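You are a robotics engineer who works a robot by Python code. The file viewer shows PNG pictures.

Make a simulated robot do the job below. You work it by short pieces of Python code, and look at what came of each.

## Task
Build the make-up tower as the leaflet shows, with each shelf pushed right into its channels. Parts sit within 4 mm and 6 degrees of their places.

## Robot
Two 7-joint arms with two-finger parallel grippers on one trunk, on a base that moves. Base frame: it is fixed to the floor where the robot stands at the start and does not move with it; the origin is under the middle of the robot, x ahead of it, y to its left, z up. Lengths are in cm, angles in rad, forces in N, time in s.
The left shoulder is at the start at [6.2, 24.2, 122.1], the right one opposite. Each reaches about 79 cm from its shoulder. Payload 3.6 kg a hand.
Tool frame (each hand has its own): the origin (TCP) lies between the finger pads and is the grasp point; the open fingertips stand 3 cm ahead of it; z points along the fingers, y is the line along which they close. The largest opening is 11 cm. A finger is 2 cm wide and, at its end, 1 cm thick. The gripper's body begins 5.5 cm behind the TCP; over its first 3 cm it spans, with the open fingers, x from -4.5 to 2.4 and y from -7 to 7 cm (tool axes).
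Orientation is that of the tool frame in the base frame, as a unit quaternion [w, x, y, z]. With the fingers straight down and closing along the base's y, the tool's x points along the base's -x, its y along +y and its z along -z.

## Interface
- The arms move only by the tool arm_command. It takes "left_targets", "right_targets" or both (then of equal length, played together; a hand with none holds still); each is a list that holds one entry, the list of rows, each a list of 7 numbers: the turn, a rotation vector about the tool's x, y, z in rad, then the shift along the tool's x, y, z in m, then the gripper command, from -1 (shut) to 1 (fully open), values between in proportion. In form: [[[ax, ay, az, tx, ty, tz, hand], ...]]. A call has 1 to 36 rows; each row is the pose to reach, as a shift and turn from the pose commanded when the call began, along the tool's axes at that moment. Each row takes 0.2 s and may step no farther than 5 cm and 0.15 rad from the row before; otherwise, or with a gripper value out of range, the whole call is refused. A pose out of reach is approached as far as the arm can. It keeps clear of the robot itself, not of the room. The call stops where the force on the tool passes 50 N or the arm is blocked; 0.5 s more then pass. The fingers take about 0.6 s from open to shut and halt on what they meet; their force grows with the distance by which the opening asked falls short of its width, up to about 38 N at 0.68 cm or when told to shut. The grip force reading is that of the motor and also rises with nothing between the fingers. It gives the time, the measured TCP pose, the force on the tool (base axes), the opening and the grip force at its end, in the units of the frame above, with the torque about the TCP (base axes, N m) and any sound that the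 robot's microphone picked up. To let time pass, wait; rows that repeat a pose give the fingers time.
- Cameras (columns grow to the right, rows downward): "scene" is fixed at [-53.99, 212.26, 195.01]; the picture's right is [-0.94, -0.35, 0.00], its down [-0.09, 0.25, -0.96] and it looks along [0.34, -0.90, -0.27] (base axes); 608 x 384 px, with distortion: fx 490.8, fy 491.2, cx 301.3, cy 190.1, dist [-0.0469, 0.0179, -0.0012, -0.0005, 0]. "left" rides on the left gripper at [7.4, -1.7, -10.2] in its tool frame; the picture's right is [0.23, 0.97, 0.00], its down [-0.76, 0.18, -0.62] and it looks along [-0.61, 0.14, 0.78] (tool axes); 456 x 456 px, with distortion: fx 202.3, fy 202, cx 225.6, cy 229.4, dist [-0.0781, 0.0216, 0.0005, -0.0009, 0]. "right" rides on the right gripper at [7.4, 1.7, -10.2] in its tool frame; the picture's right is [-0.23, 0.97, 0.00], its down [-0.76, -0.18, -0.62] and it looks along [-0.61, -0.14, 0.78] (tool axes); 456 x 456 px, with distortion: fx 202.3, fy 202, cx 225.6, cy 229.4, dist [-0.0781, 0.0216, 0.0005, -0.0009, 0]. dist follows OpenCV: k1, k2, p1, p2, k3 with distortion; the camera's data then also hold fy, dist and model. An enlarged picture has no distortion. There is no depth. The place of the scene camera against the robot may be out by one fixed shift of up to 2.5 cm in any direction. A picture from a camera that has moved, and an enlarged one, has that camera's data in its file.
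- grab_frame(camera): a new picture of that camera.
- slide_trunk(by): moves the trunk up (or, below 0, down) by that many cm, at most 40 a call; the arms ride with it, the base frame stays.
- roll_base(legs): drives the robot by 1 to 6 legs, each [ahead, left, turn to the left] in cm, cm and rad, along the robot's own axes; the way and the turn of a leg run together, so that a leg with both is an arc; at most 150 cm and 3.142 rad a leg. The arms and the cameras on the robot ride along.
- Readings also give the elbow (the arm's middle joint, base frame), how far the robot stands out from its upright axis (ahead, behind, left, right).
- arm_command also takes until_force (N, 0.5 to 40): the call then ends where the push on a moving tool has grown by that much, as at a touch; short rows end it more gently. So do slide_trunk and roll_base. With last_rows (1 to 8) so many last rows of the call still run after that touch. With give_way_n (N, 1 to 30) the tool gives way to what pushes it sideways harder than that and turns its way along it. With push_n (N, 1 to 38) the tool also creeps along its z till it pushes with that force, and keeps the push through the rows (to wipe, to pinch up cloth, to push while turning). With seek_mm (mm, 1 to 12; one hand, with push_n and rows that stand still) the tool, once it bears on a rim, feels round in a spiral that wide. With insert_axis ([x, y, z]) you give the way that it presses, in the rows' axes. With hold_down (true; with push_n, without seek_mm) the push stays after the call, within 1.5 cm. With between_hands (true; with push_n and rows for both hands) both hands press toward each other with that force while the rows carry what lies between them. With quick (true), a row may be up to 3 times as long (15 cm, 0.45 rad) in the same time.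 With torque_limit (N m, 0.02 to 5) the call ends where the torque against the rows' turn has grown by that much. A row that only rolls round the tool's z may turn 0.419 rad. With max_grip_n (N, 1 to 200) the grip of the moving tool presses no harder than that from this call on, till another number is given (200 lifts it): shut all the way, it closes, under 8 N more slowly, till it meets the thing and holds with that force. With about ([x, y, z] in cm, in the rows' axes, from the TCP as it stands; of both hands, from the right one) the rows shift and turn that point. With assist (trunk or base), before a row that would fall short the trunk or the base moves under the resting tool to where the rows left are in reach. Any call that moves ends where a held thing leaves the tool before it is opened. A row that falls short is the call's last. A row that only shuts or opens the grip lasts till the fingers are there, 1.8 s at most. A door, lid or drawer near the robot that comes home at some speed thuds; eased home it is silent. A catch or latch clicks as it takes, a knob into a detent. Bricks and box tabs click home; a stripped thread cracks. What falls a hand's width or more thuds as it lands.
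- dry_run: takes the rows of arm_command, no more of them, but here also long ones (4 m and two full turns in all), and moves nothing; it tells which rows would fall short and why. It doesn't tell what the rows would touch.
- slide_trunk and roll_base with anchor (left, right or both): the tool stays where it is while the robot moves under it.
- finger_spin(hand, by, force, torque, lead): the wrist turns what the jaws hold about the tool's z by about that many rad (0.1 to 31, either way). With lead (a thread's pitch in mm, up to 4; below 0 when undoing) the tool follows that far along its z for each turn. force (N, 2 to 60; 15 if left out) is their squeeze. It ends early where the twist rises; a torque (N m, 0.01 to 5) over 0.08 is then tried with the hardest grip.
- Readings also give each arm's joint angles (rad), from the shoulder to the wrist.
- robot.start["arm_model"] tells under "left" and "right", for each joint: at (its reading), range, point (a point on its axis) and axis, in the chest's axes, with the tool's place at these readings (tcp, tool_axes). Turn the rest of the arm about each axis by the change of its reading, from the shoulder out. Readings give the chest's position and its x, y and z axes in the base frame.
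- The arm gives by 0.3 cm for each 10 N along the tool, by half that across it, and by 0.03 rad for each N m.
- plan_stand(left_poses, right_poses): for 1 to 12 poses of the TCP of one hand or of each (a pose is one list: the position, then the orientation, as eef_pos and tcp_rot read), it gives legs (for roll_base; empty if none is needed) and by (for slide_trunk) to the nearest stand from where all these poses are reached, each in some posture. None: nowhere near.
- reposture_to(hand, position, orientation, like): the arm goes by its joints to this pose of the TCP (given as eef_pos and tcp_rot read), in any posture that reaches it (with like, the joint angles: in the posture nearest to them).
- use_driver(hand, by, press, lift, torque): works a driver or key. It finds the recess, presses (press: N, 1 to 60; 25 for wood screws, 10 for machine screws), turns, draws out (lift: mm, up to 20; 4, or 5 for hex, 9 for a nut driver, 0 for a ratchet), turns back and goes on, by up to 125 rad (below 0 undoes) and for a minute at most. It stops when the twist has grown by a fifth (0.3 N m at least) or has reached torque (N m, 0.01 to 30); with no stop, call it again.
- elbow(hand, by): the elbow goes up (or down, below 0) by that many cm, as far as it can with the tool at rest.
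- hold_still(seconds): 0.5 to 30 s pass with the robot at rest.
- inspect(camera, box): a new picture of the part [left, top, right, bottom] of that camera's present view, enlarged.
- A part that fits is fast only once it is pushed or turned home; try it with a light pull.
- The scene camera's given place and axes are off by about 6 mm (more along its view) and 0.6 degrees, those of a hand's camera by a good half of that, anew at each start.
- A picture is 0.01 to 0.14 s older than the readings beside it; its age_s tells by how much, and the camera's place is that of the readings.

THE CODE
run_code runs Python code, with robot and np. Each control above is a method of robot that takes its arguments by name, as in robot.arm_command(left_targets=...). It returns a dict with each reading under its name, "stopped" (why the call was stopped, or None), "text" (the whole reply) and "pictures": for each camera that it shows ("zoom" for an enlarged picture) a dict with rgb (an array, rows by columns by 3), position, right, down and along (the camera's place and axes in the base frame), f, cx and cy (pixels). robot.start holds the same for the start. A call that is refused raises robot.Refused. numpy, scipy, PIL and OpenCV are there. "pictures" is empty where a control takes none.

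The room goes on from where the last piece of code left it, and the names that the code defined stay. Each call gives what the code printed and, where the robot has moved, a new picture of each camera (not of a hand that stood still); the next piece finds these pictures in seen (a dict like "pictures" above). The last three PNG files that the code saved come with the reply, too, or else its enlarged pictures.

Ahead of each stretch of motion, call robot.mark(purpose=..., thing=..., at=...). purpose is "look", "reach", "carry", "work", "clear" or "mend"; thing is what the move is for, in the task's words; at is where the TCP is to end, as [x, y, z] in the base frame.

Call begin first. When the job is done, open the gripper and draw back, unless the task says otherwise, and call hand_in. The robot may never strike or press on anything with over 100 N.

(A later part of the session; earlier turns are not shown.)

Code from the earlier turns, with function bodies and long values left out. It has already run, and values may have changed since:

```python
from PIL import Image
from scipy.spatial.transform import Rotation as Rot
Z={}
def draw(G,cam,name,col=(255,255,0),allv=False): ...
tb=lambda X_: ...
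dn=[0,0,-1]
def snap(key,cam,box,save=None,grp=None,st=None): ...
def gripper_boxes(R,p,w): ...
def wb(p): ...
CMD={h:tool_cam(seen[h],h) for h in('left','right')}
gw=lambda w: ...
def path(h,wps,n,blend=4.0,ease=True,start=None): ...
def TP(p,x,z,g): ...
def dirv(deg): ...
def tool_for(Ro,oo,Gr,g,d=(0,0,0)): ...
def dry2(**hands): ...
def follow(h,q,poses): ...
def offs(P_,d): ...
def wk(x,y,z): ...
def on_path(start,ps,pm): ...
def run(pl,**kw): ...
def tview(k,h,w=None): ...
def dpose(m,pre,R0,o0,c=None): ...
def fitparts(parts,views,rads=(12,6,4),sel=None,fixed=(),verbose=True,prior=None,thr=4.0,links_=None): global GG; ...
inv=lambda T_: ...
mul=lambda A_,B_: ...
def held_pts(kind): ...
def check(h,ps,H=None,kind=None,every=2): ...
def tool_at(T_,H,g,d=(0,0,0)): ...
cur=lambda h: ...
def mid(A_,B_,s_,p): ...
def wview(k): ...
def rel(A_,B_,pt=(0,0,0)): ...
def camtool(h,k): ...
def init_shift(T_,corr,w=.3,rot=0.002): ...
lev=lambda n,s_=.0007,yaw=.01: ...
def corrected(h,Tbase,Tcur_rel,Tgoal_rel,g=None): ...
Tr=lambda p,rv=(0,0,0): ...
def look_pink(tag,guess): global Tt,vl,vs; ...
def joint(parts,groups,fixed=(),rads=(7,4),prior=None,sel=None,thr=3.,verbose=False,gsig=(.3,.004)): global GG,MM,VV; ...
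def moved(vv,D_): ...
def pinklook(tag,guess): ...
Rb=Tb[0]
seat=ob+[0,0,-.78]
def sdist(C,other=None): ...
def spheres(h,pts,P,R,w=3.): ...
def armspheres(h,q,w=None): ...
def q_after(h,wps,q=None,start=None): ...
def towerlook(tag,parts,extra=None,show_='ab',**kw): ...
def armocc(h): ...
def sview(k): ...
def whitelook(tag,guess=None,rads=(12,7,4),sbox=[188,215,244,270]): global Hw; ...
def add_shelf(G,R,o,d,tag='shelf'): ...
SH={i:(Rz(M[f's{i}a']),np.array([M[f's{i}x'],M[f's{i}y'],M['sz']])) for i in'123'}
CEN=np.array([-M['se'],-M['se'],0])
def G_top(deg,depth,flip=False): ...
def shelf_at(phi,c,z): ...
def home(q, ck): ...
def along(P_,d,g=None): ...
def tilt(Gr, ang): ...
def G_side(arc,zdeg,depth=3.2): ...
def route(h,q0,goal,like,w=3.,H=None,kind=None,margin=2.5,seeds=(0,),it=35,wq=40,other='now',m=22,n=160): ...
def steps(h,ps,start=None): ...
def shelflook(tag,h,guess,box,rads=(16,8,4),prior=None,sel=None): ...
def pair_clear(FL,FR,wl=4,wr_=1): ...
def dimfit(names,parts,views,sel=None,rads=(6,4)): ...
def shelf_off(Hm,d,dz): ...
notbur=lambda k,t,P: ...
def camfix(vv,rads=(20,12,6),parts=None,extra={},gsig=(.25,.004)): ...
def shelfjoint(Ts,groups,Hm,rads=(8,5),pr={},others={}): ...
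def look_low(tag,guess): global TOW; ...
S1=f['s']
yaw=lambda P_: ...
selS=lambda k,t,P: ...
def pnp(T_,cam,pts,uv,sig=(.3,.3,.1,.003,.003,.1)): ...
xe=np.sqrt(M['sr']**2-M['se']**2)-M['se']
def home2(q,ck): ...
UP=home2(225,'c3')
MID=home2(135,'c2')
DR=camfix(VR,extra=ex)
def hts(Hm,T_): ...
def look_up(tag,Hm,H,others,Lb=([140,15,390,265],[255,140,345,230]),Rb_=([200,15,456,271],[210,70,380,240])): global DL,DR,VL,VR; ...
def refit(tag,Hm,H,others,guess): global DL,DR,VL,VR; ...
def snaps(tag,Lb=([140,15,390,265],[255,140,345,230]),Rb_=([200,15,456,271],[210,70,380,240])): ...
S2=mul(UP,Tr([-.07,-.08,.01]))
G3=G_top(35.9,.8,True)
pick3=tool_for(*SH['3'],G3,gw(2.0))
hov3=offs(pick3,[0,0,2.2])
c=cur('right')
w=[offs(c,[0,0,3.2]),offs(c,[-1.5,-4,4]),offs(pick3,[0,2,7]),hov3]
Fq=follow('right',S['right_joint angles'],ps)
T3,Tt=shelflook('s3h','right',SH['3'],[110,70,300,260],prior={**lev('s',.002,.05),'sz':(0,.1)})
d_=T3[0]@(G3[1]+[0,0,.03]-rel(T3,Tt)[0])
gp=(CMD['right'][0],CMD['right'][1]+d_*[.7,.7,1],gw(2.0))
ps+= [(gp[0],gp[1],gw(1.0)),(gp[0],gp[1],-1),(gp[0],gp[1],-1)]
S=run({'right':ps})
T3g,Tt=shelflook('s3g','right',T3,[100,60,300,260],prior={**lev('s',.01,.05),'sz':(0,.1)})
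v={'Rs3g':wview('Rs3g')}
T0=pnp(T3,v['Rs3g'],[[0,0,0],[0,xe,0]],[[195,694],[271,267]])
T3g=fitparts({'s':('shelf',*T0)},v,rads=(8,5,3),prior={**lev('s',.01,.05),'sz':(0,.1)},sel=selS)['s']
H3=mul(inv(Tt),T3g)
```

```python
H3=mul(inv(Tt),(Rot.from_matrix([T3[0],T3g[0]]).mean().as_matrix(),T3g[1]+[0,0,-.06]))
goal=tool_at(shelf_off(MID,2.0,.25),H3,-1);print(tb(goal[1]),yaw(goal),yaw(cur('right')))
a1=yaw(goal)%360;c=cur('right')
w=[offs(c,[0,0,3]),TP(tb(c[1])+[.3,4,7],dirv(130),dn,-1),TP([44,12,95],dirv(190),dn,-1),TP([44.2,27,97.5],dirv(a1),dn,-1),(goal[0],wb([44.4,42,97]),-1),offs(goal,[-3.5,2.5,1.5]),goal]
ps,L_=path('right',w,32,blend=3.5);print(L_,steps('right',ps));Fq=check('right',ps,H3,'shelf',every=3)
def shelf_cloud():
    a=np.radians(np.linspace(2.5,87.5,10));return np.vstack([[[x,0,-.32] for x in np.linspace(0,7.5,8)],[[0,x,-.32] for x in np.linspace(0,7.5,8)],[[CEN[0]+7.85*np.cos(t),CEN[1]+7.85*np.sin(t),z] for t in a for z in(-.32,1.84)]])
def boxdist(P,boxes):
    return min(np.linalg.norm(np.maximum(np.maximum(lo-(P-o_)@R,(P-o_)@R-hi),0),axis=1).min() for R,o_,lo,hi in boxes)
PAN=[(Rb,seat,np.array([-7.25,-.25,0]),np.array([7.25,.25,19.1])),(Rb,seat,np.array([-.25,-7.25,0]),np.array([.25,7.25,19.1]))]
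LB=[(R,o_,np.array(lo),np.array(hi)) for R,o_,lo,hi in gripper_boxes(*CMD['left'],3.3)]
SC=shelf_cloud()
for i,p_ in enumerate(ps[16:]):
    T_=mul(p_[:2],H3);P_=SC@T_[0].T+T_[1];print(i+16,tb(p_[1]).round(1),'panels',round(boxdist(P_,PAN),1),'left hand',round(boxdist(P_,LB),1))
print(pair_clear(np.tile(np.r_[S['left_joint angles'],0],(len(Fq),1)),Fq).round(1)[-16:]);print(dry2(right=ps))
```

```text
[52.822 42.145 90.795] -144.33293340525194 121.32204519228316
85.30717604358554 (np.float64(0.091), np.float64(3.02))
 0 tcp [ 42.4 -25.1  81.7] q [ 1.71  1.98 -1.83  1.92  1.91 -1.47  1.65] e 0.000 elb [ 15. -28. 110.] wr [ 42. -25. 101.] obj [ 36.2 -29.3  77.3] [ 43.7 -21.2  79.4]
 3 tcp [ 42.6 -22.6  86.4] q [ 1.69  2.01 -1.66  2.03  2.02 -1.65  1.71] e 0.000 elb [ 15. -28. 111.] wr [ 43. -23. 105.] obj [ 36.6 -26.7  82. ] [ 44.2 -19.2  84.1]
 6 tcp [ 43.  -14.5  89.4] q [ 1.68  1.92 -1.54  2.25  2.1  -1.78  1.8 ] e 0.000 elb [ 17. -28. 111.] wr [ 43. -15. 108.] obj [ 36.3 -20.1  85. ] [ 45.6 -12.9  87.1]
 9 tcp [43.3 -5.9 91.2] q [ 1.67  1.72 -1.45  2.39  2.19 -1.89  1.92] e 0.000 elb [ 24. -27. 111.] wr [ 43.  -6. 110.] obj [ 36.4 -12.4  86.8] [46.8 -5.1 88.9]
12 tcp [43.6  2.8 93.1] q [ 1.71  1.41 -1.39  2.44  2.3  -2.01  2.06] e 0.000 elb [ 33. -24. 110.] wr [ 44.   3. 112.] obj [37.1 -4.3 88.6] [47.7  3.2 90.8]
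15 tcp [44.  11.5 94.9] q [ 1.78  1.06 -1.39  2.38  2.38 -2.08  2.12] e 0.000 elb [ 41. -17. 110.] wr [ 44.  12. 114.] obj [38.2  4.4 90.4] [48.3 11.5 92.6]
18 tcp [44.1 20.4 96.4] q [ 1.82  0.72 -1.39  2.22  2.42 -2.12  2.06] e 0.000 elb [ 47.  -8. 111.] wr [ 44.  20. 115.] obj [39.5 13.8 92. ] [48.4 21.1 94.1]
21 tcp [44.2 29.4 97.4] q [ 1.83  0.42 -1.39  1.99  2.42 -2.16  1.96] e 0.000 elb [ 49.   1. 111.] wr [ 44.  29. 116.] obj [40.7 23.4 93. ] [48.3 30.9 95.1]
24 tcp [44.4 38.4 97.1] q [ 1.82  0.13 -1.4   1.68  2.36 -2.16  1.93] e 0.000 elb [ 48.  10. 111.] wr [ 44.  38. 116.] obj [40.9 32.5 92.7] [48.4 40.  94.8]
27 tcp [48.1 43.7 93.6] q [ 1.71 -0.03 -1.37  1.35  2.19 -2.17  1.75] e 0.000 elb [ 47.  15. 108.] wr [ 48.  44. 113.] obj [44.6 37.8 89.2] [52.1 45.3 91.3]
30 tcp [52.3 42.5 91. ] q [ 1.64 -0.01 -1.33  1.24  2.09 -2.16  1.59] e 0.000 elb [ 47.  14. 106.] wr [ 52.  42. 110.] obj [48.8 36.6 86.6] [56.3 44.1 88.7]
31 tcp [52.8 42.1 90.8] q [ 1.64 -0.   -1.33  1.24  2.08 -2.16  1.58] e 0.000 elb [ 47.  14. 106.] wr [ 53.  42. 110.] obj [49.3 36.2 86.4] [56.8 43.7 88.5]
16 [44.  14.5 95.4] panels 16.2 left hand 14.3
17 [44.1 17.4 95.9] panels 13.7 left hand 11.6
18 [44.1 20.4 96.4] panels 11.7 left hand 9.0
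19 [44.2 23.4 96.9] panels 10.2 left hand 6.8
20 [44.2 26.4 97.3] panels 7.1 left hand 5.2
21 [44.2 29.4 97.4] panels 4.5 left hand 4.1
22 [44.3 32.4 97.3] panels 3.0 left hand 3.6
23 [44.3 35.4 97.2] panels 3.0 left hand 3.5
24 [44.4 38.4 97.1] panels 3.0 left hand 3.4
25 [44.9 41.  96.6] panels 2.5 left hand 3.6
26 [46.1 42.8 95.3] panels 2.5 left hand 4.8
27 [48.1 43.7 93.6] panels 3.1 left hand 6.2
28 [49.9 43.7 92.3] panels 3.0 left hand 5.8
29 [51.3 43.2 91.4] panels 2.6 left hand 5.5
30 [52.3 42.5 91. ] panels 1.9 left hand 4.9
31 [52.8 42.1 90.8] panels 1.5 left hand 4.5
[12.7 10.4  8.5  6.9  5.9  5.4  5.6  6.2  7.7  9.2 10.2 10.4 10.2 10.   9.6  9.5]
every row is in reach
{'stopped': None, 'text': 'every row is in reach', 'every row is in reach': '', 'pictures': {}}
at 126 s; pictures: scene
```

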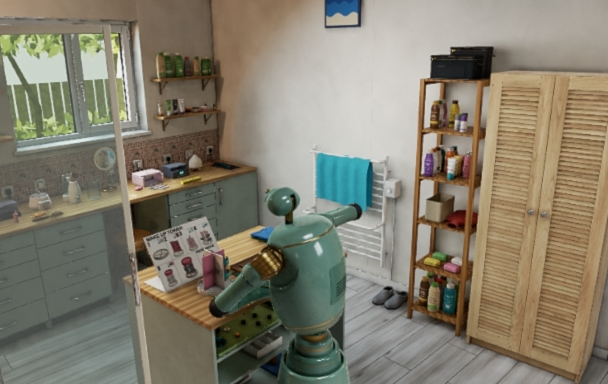

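```python
robot.mark(purpose='carry',thing='third shelf to the middle channel',at=[float(x) for x in goal[1]])
S=run({'right':ps})
r=robot.grab_frame(camera='right');Image.fromarray(r['pictures']['right']['rgb']).resize((912,912),Image.LANCZOS).save('b.png')
r=robot.grab_frame(camera='left');Image.fromarray(r['pictures']['left']['rgb']).resize((912,912),Image.LANCZOS).save('c.png')
```

```text
right cmd [52.822 42.145 90.795] meas-cmd [-0.137  0.172 -0.197] [-0.003 -0.004  0.007]
t 133.2 stopped: None
right uvz [52.674 42.347 90.61 ] F [ 0.12  -0.914  1.   ] T [ 0.003 -0.009  0.01 ] w 0.22 g 38.0 q [1.66, -0.002, -1.367, 1.244, 2.093, -2.117, 1.566] elb [ 47.  14. 106.]
  > right joints allow a turn about the tool's z of: [2.094, -4.887]
at 133 s; pictures: scene, right, b.png, c.png
```

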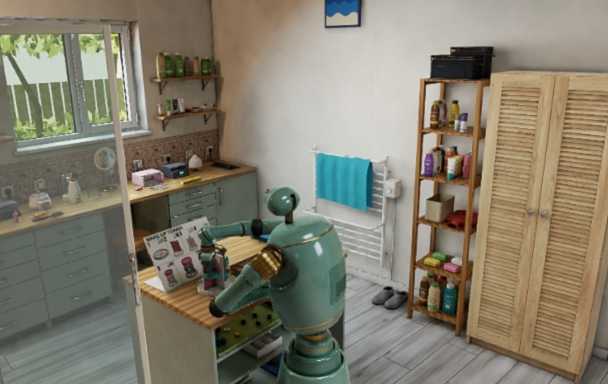

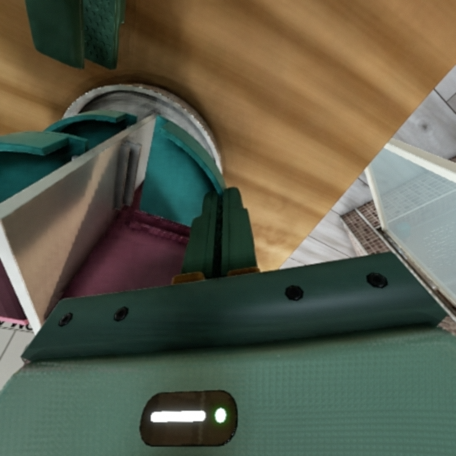

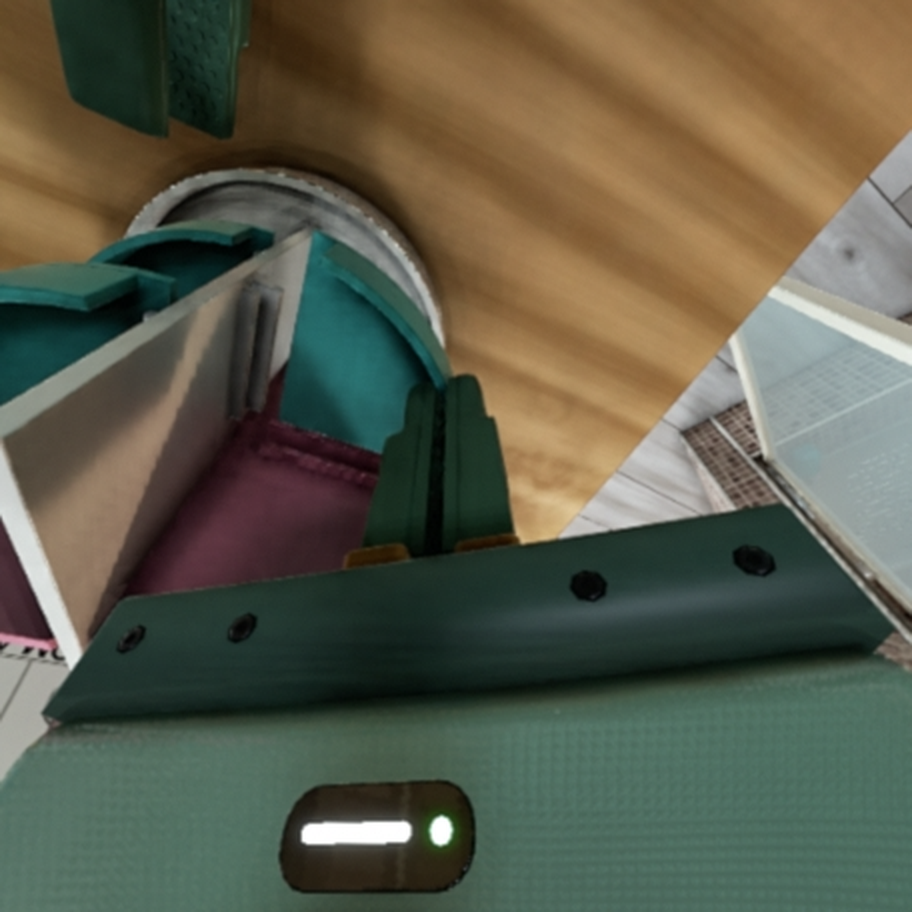

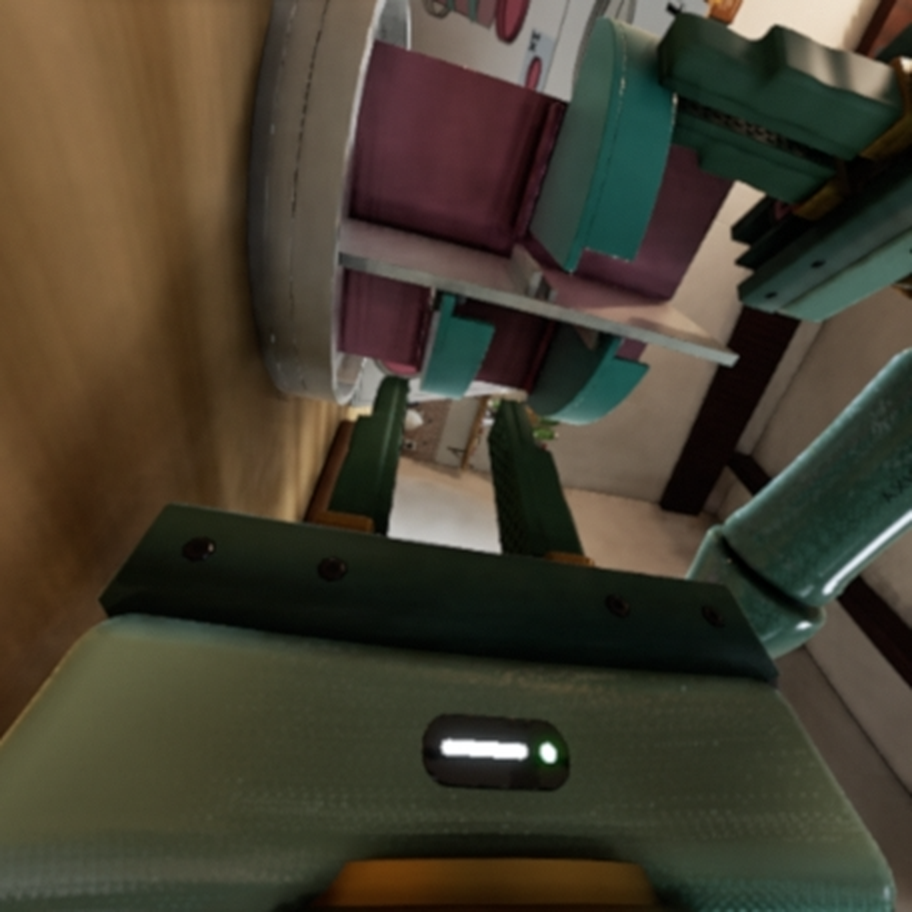

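```python
OTH={'l':('shelf',*S1),'u':('shelf',*S2)}
BL=([140,0,390,250],[215,5,375,165]);BR=([0,75,250,325],[90,95,240,245])
Ts3=look_up('m0',MID,H3,OTH,BL,BR)
draw(GG,VV['Rm0'],'c.png');print('readings',rel(MID,mul(camtool('right','Rm0'),H3)))
```

```text
cam shift [ 0.137 -0.006  0.019] [-0.003 -0.004 -0.005]
cam shift [-0.005  0.131  0.071] [-0.001 -0.     0.002]
shelf vs home [1.691 1.443 0.007] [-0.002 -0.007  0.004] heights of apex, x tab, y tab, middle: [0.007, 0.06, -0.005, 0.036]
right camera alone (array([1.701, 1.493, 0.143]), array([-0.004,  0.003,  0.009])) [0.143, 0.119, 0.114, 0.105]
readings (array([1.573, 1.483, 0.073]), array([-0.004,  0.003,  0.007]))
at 133 s; pictures: a.png, b.png, c.png
```

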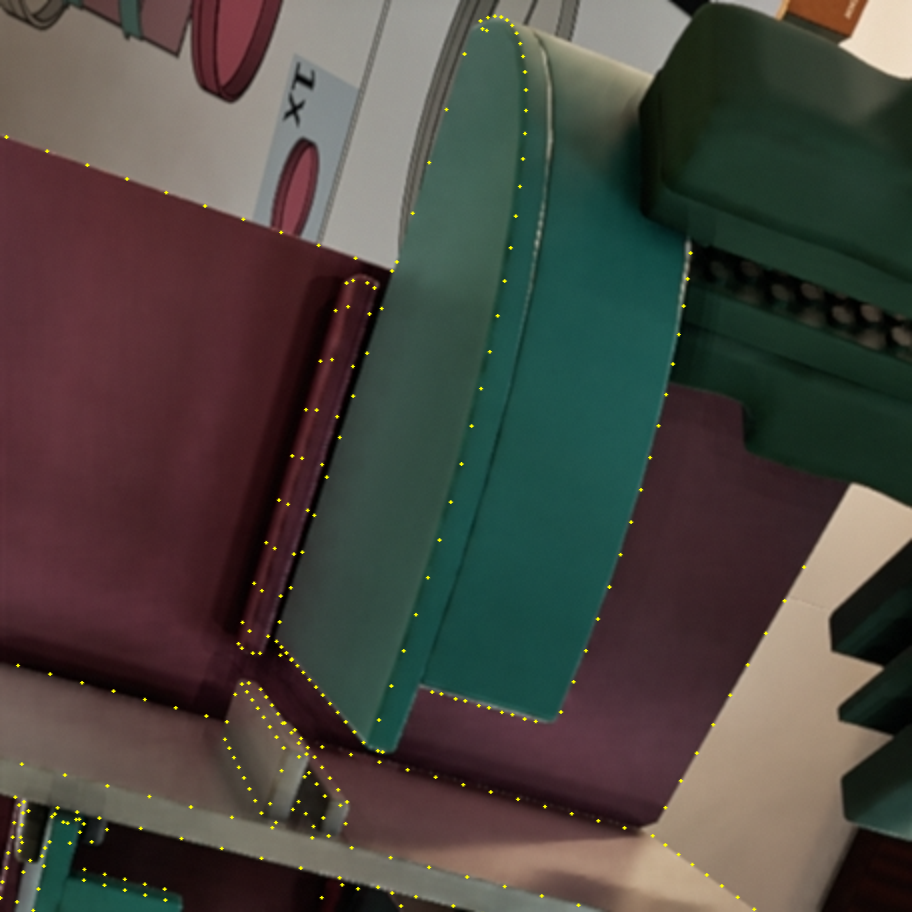

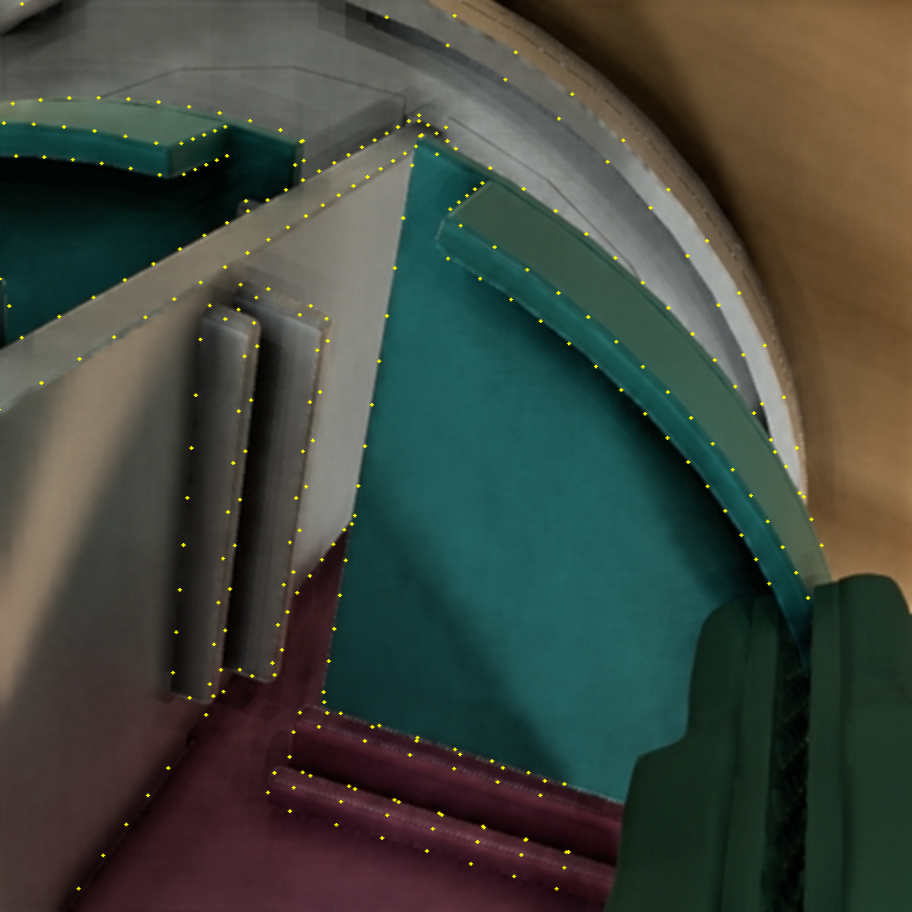

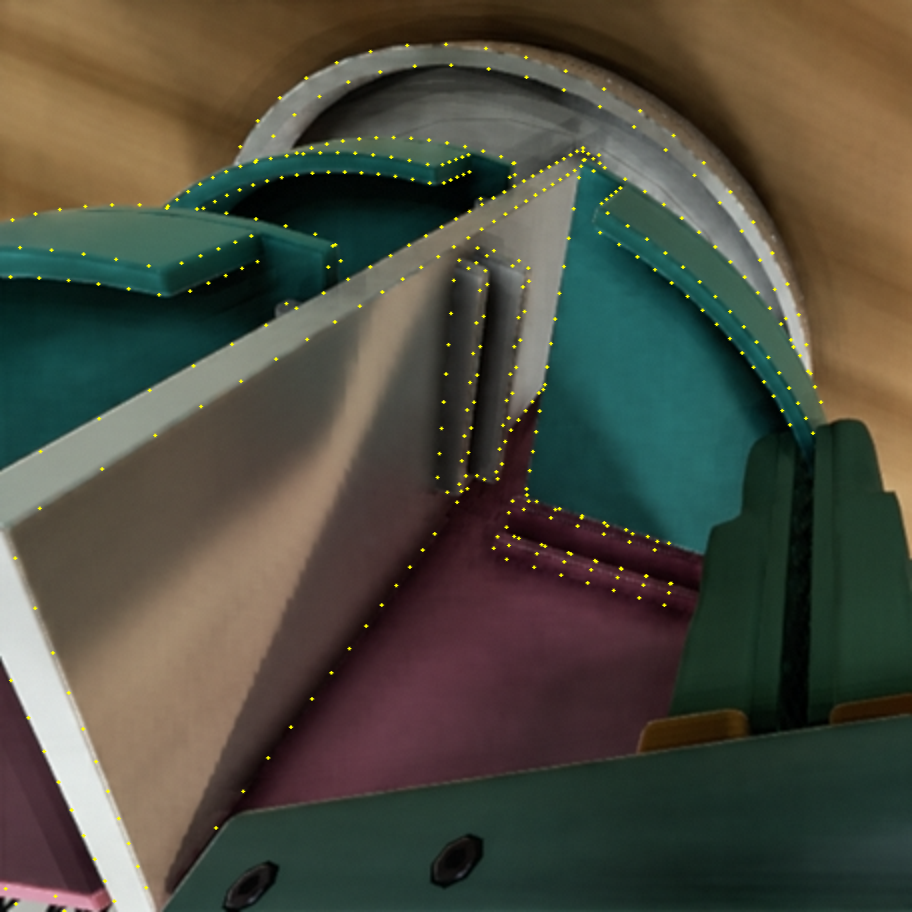

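```python
H3=mul(inv(mul(DR,camtool('right','Rm0'))),Ts3)
now=mul(inv(MID),Ts3)
w=[corrected('right',MID,now,Tr(p_,[0,-.002,0])) for p_ in([1.2,1.1,.18],[.8,.8,.18],[.56,.56,.13],[.55,.55,.11])]
robot.mark(purpose='carry',thing='third shelf onto the ledges of the middle channel',at=[float(x) for x in w[-1][1]])
S=run({'right':w},until_force=4)
snaps('m1',BL,BR);Ts3=refit('m1',MID,H3,OTH,Tr([.55,.55,.12],[0,-.002,0]))
```

```text
right cmd [53.745 41.043 90.874] meas-cmd [-0.078  0.052 -0.278] [-0.005  0.002 -0.   ]
t 134.4 stopped: None
right uvz [53.645 41.083 90.65 ] F [ 0.812 -0.768 -0.6  ] T [-0.02   0.025  0.02 ] w 0.22 g 37.9 q [1.663, 0.024, -1.365, 1.239, 2.105, -2.126, 1.55] elb [ 47.  13. 106.]
  > right joints allow a turn about the tool's z of: [2.094, -4.887]
cam shift [0.147 0.001 0.024] [-0.003 -0.005 -0.004]
cam shift [ 0.003  0.006 -0.081] [-0.002  0.004 -0.004]
shelf vs home [0.557 0.562 0.116] [-0.004  0.013 -0.005] heights of apex, x tab, y tab, middle: [0.116, 0.028, 0.091, 0.035]
right camera alone (array([0.563, 0.539, 0.039]), array([ 0.003,  0.001, -0.004])) [0.039, 0.032, 0.064, 0.051]
at 134 s; pictures: scene, right, a.png, b.png
```

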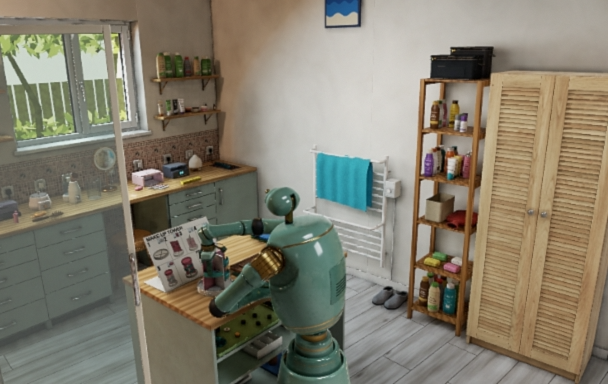

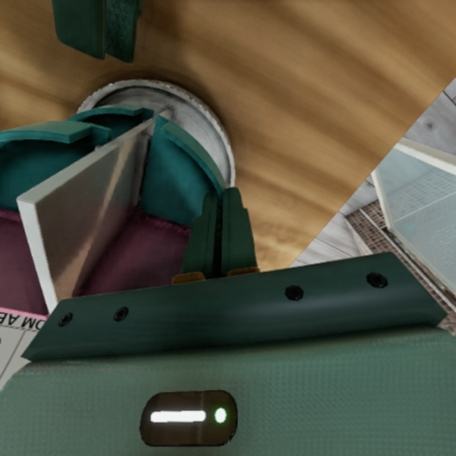

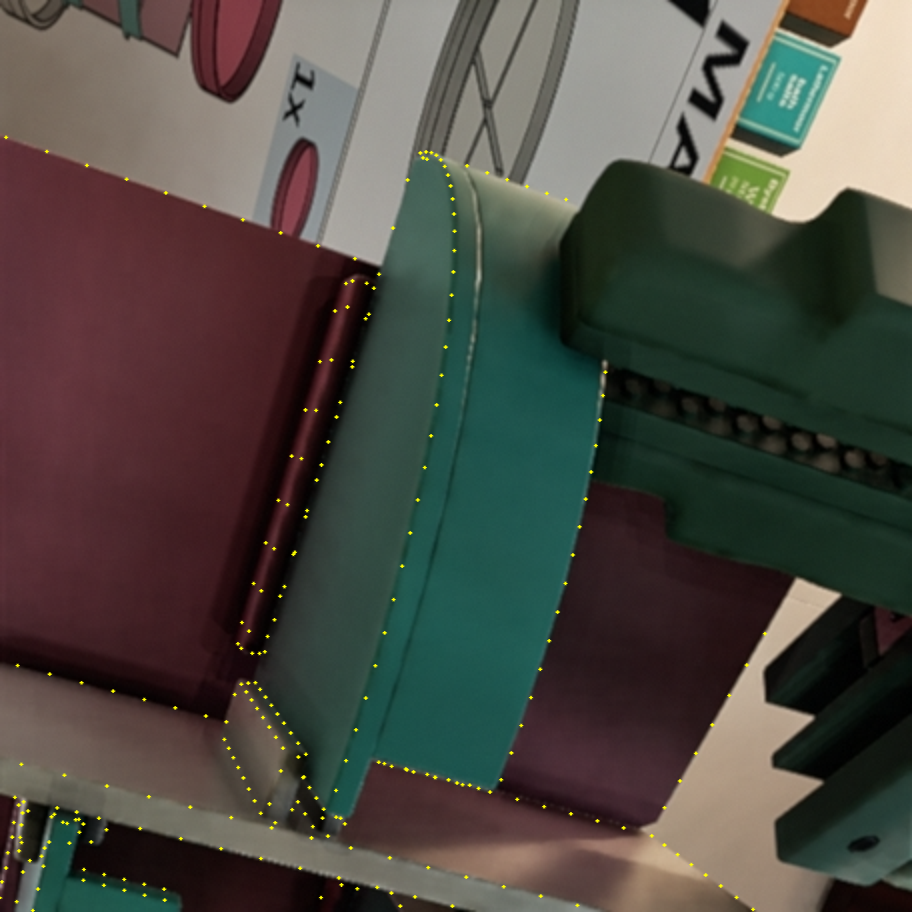

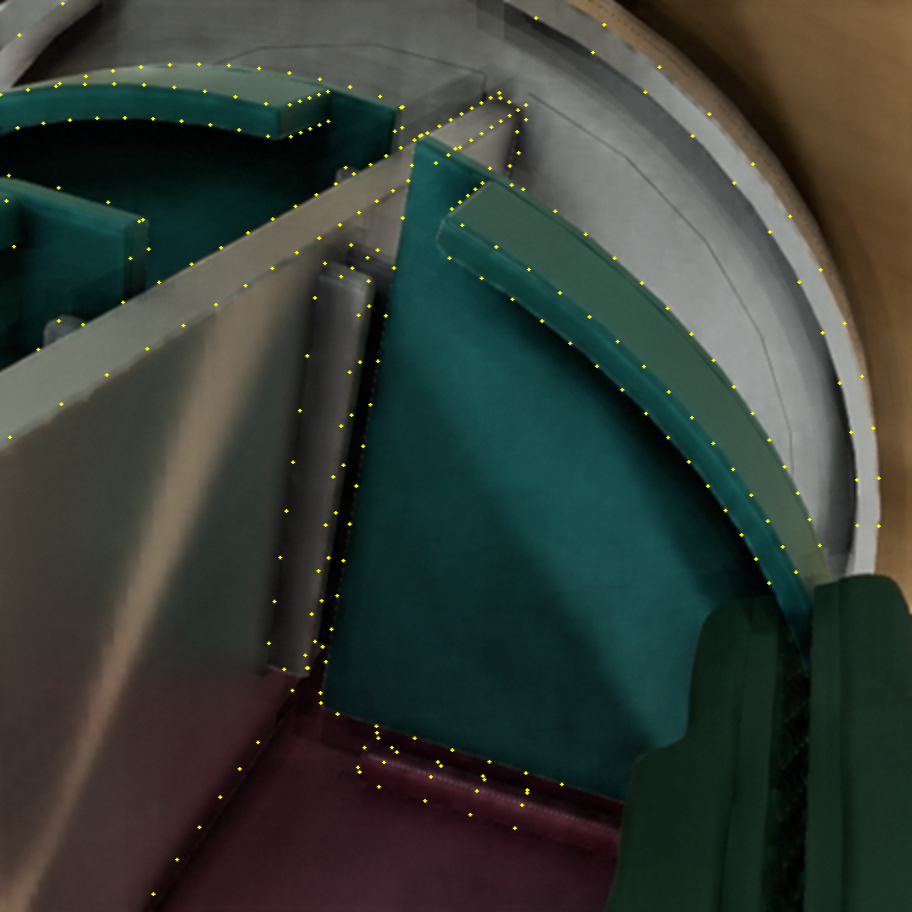

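```python
now=Tr([.56,.555,.065],[0,.004,-.004])
w=[corrected('right',MID,now,Tr(p_,[0,.003,-.002])) for p_ in([.44,.44,.06],[.29,.29,.06],[.14,.14,.06])]
robot.mark(purpose='work',thing='push the third shelf into its channels',at=[float(x) for x in corrected('right',MID,now,Tr([0,0,0]))[1]])
S=run({'right':w},until_force=4)
snaps('m2',BL,BR);Ts3=refit('m2',MID,H3,OTH,Tr([.14,.14,.06],[0,.003,-.002]))
```

```text
right cmd [54.148 40.61  90.874] meas-cmd [-0.151  0.083 -0.233] [-0.005  0.001  0.001]
t 135.4 stopped: None
right uvz [53.935 40.667 90.63 ] F [-0.077  0.504  0.1  ] T [-0.016  0.015  0.02 ] w 0.22 g 38.1 q [1.663, 0.038, -1.363, 1.248, 2.107, -2.128, 1.543] elb [ 47.  13. 106.]
  > right joints allow a turn about the tool's z of: [2.094, -4.887]
cam shift [ 0.148 -0.004  0.019] [-0.003 -0.004 -0.005]
cam shift [-0.082 -0.001  0.152] [-0.002 -0.002 -0.001]
shelf vs home [0.095 0.207 0.162] [-0.004  0.006 -0.004] heights of apex, x tab, y tab, middle: [0.162, 0.119, 0.132, 0.109]
right camera alone (array([0.14 , 0.225, 0.211]), array([-0.003,  0.004, -0.003])) [0.211, 0.185, 0.192, 0.179]
at 135 s; pictures: scene, right, a.png, b.png
```

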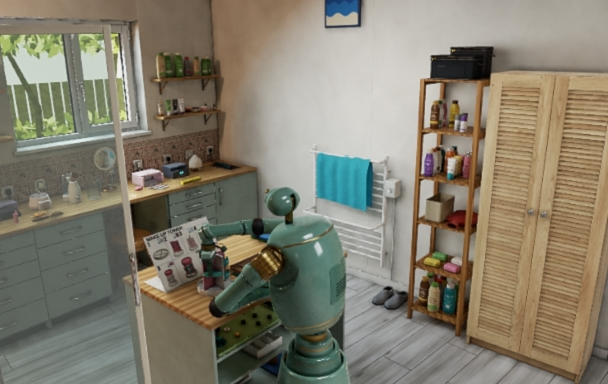

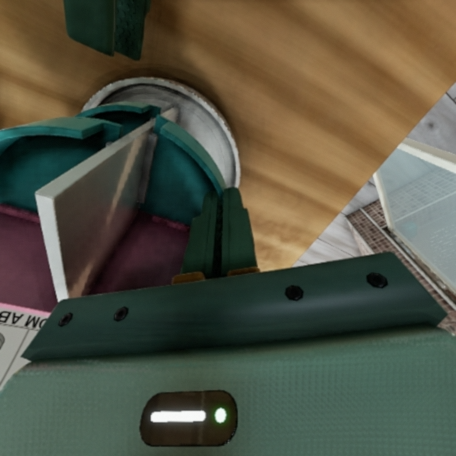

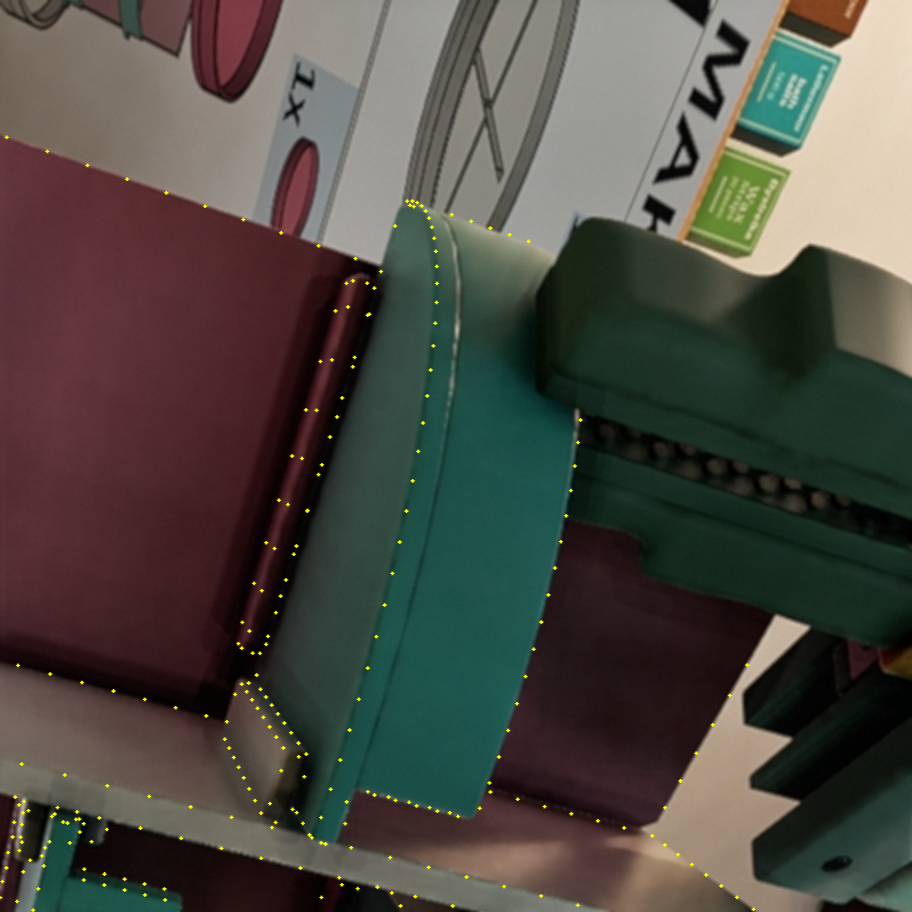

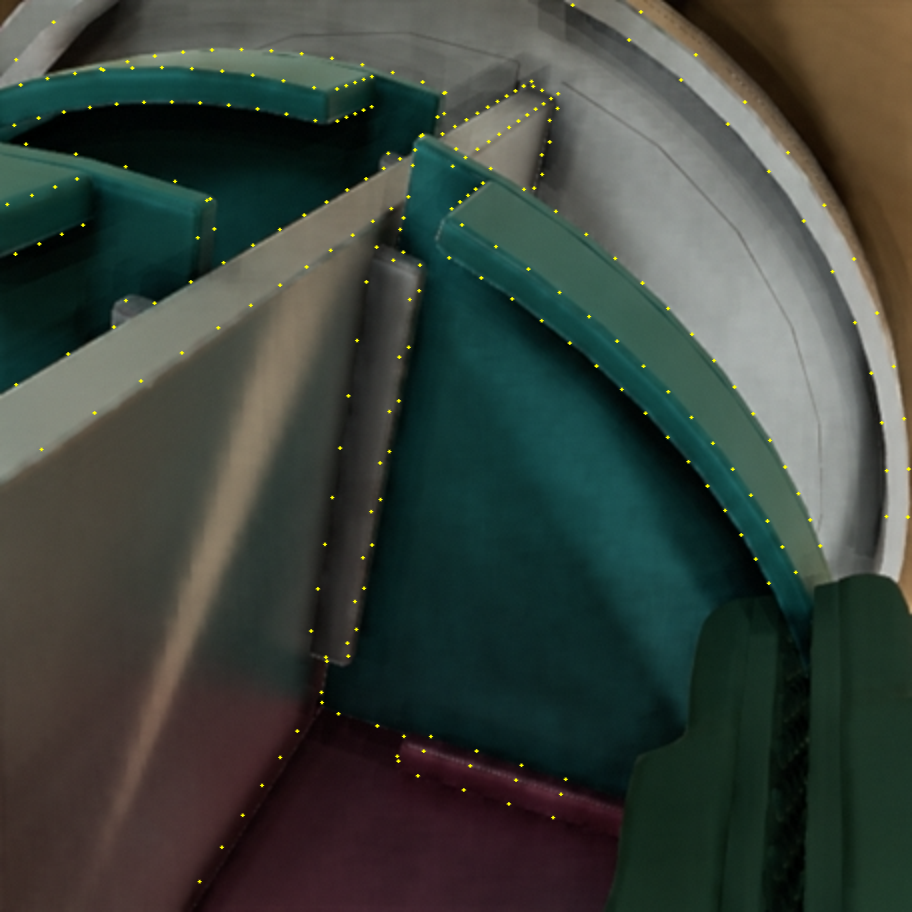

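```python
now=Tr([.11,.21,.11],[0,.003,-.003])
w=[corrected('right',MID,now,Tr(p_,[0,.002,-.002])) for p_ in([.02,.08,.08],[-.06,-.05,.06],[-.13,-.15,.05],[-.13,-.15,.05],[-.13,-.15,.05])]
S=run({'right':w},until_force=5)
print(S.get('right_mean force'))
snaps('m3',BL,BR);Ts3=refit('m3',MID,H3,OTH,Tr([-.1,-.1,.05],[0,.003,-.002]))
```

```text
right cmd [54.502 40.361 90.82 ] meas-cmd [-0.088  0.063 -0.183] [-0.005  0.001 -0.   ]
t 136.6 stopped: None
right uvz [54.426 40.431 90.67 ] F [-0.803  0.452  1.2  ] T [ 0.086 -0.032  0.01 ] w 0.22 g 38.0 q [1.66, 0.044, -1.36, 1.241, 2.101, -2.126, 1.529] elb [ 47.  13. 106.]
  > right joints allow a turn about the tool's z of: [2.094, -4.887]
[-0.09, 1.42, 1.76]
cam shift [0.133 0.013 0.027] [-0.002 -0.003 -0.01 ]
cam shift [ 0.065  0.022 -0.05 ] [ 0.002 -0.001 -0.005]
shelf vs home [-0.082 -0.145  0.133] [-0.01   0.012 -0.009] heights of apex, x tab, y tab, middle: [0.133, 0.049, 0.065, 0.025]
right camera alone (array([-0.08 , -0.165,  0.   ]), array([-0.   ,  0.   , -0.007])) [0.0, -0.002, -0.002, -0.003]
at 137 s; pictures: scene, right, a.png, b.png
```

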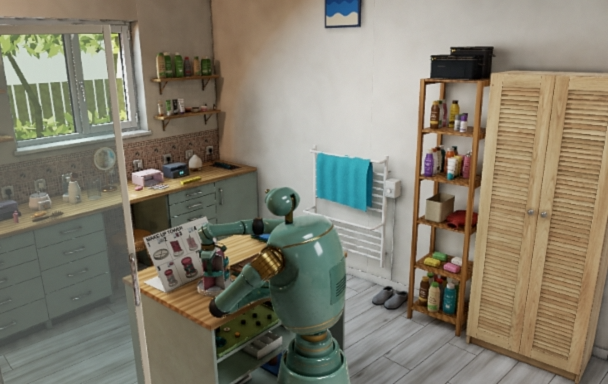

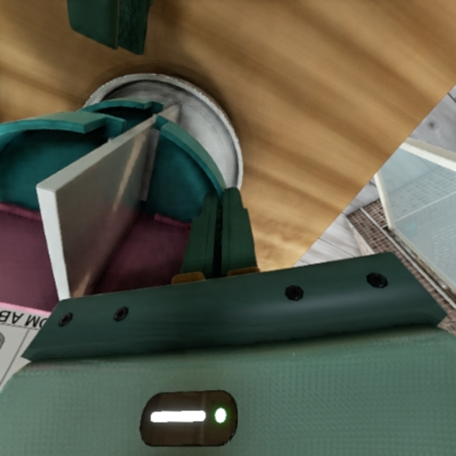

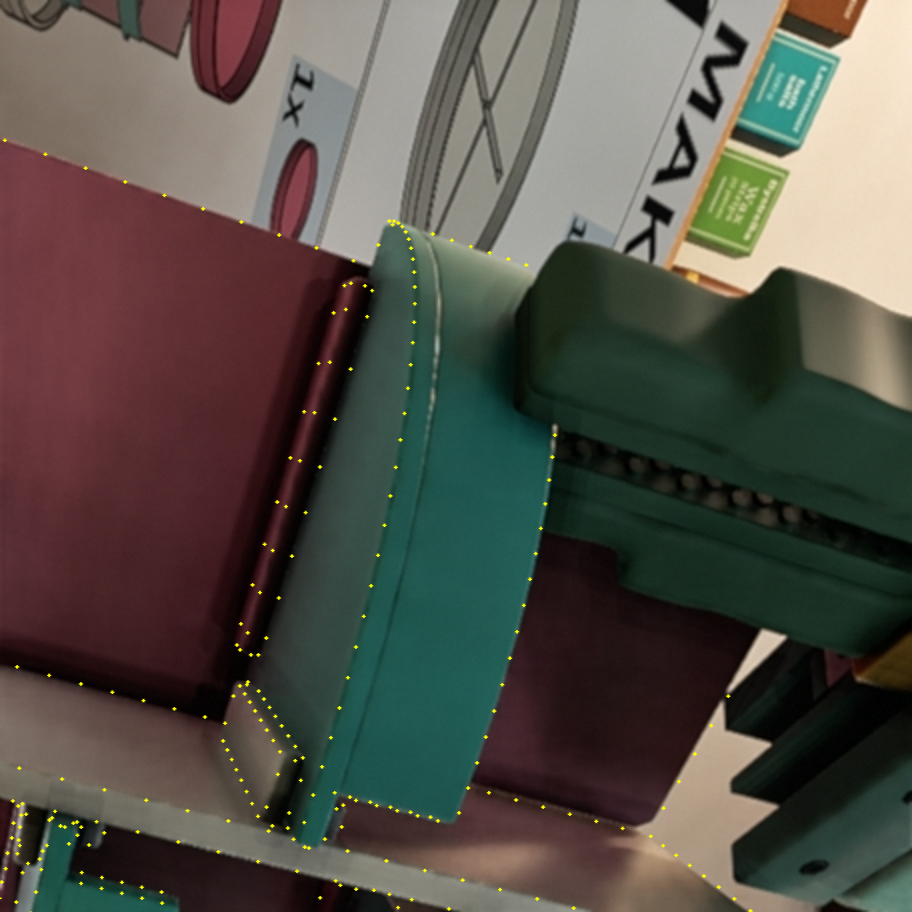

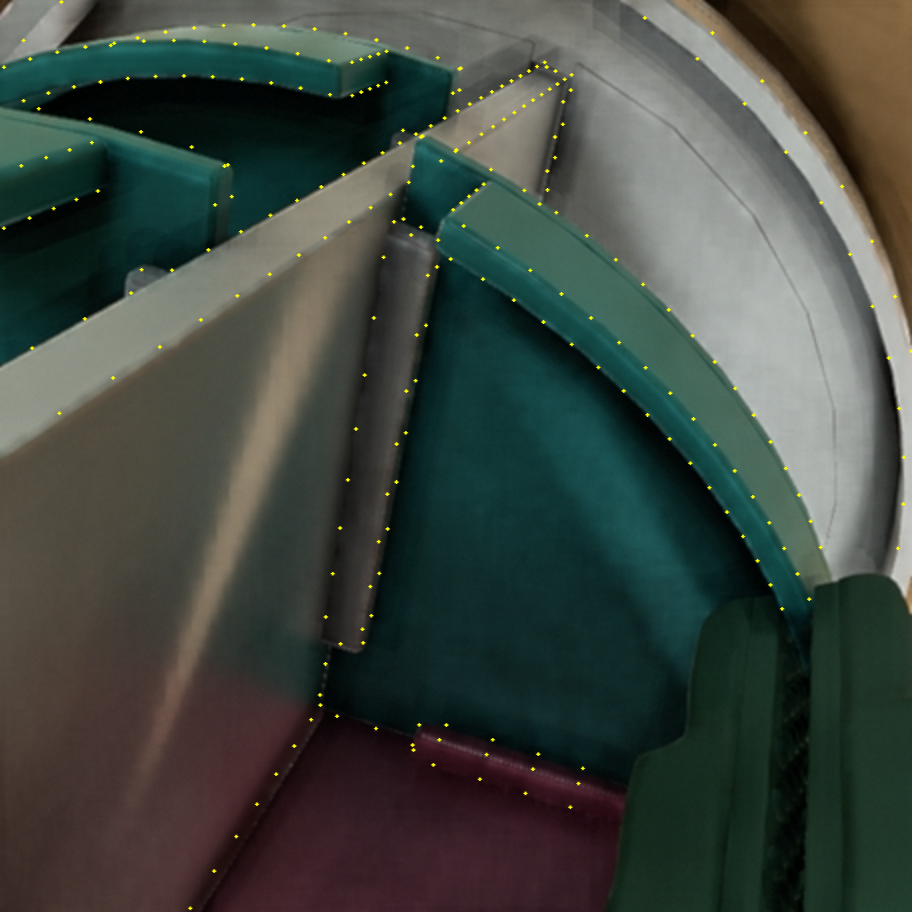

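```python
robot.mark(purpose='clear',thing='third shelf',at=[float(x) for x in CMD['right'][1]])
c=cur('right');S=run({'right':[(c[0],c[1],gw(1.0)),(c[0],c[1],gw(1.9)),(c[0],c[1],gw(1.9))]})
snaps('m4',BL,BR);Ts3=refit('m4',MID,(H3[0],H3[1]+[0,.07,-.03]),OTH,Tr([-.07,-.09,.02],[0,.0,-.003]))
print(list(Z.keys()))
```

```text
right cmd [54.502 40.361 90.82 ] meas-cmd [ 0.034  0.019 -0.294] [-0.006  0.001 -0.   ]
t 137.6 stopped: None
right uvz [54.604 40.379 90.5  ] F [-1.282  0.597 -0.4  ] T [ 0.026 -0.012  0.05 ] w 1.94 g 0.0 q [1.66, 0.045, -1.36, 1.239, 2.101, -2.126, 1.527] elb [ 47.  13. 106.]
  > right joints allow a turn about the tool's z of: [2.094, -4.887]
cam shift [0.124 0.014 0.023] [-0.001 -0.002 -0.01 ]
cam shift [ 0.088 -0.035 -0.035] [-0.    -0.    -0.006]
shelf vs home [-0.07  -0.146 -0.065] [ 0.007 -0.003 -0.005] heights of apex, x tab, y tab, middle: [-0.065, -0.044, -0.014, -0.014]
right camera alone (array([-0.103, -0.179, -0.015]), array([-0.   ,  0.   , -0.009])) [-0.015, -0.016, -0.016, -0.017]
['Lp', 'Lb', 'Rs', 'Sp', 'Sw', 'St', 'Sb', 'Lw', 'Rp', 'Sg', 'Su', 'Su2', 'Ls', 'Lt', 'Ss', 'S0', 'L0', 'R0', 'tmp', 'R1a', 'R1b', 'L1a', 'L1b', 'R1f', 'R1g', 'L1f', 'L1g', 'R2a', 'R2b', 'R2c', 'L2a', 'L2b', 'R3a', 'R3b', 'R4a', 'R4b', 'R4c', 'R5a', 'R5b', 'R5c', 'R5d', 'L5a', 'L5b', 'R6a', 'R6b', 'R6c', 'R6d', 'L6a', 'L6b', 'S6', 'R7a', 'R7b', 'R7d', 'L7a', 'L7b', 'S7', 'R8a', 'R8b', 'R8d', 'L8a', 'L8b', 'S8', 'L9a', 'L9b', 'S9', 'R10a', 'R10b', 'R10c', 'R11a', 'R11b', 'R12a', 'R12b', 'S12', 'R12c', 'S12b', 'L12a', 'L12b', 'R13a', 'R13b', 'R13c', 'S13', 'S13b', 'L13a', 'L13b', 'R14a', 'R14b', 'R14c', 'S14', 'S14b', 'L14a', 'L14b', 'R15a', 'R15b', 'R15c', 'S15', 'S15b', 'L15a', 'L15b', 'L16a', 'L16b', 'S16', 'R16s', 'R17s', 'L18', 'R18', 'L19', 'L20', 'L21a',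 'L21b', 'R21', 'L22a', 'L22b', 'R22', 'L23a', 'L23b', 'R23', 'L24a', 'L24b', 'R24', 'L25a', 'L25b', 'R25', 'Rs2h', 'Rs2g', 'Lu0', 'Lu0z', 'Ru0', 'Ru0z', 'Lu1', 'Lu1z', 'Ru1', 'Ru1z', 'Lu2', 'Lu2z', 'Ru2', 'Ru2z', 'Lu3', 'Lu3z', 'Ru3', 'Ru3z', 'Lu4', 'Lu4z', 'Ru4', 'Ru4z', 'Rs3h', 'Lq0', 'Rs3g', 'Lm0', 'Lm0z', 'Rm0', 'Rm0z', 'Lm1', 'Lm1z', 'Rm1', 'Rm1z', 'Lm2', 'Lm2z', 'Rm2', 'Rm2z', 'Lm3', 'Lm3z', 'Rm3', 'Rm3z', 'Lm4', 'Lm4z', 'Rm4', 'Rm4z']
at 138 s; pictures: scene, right, a.png, b.png
```

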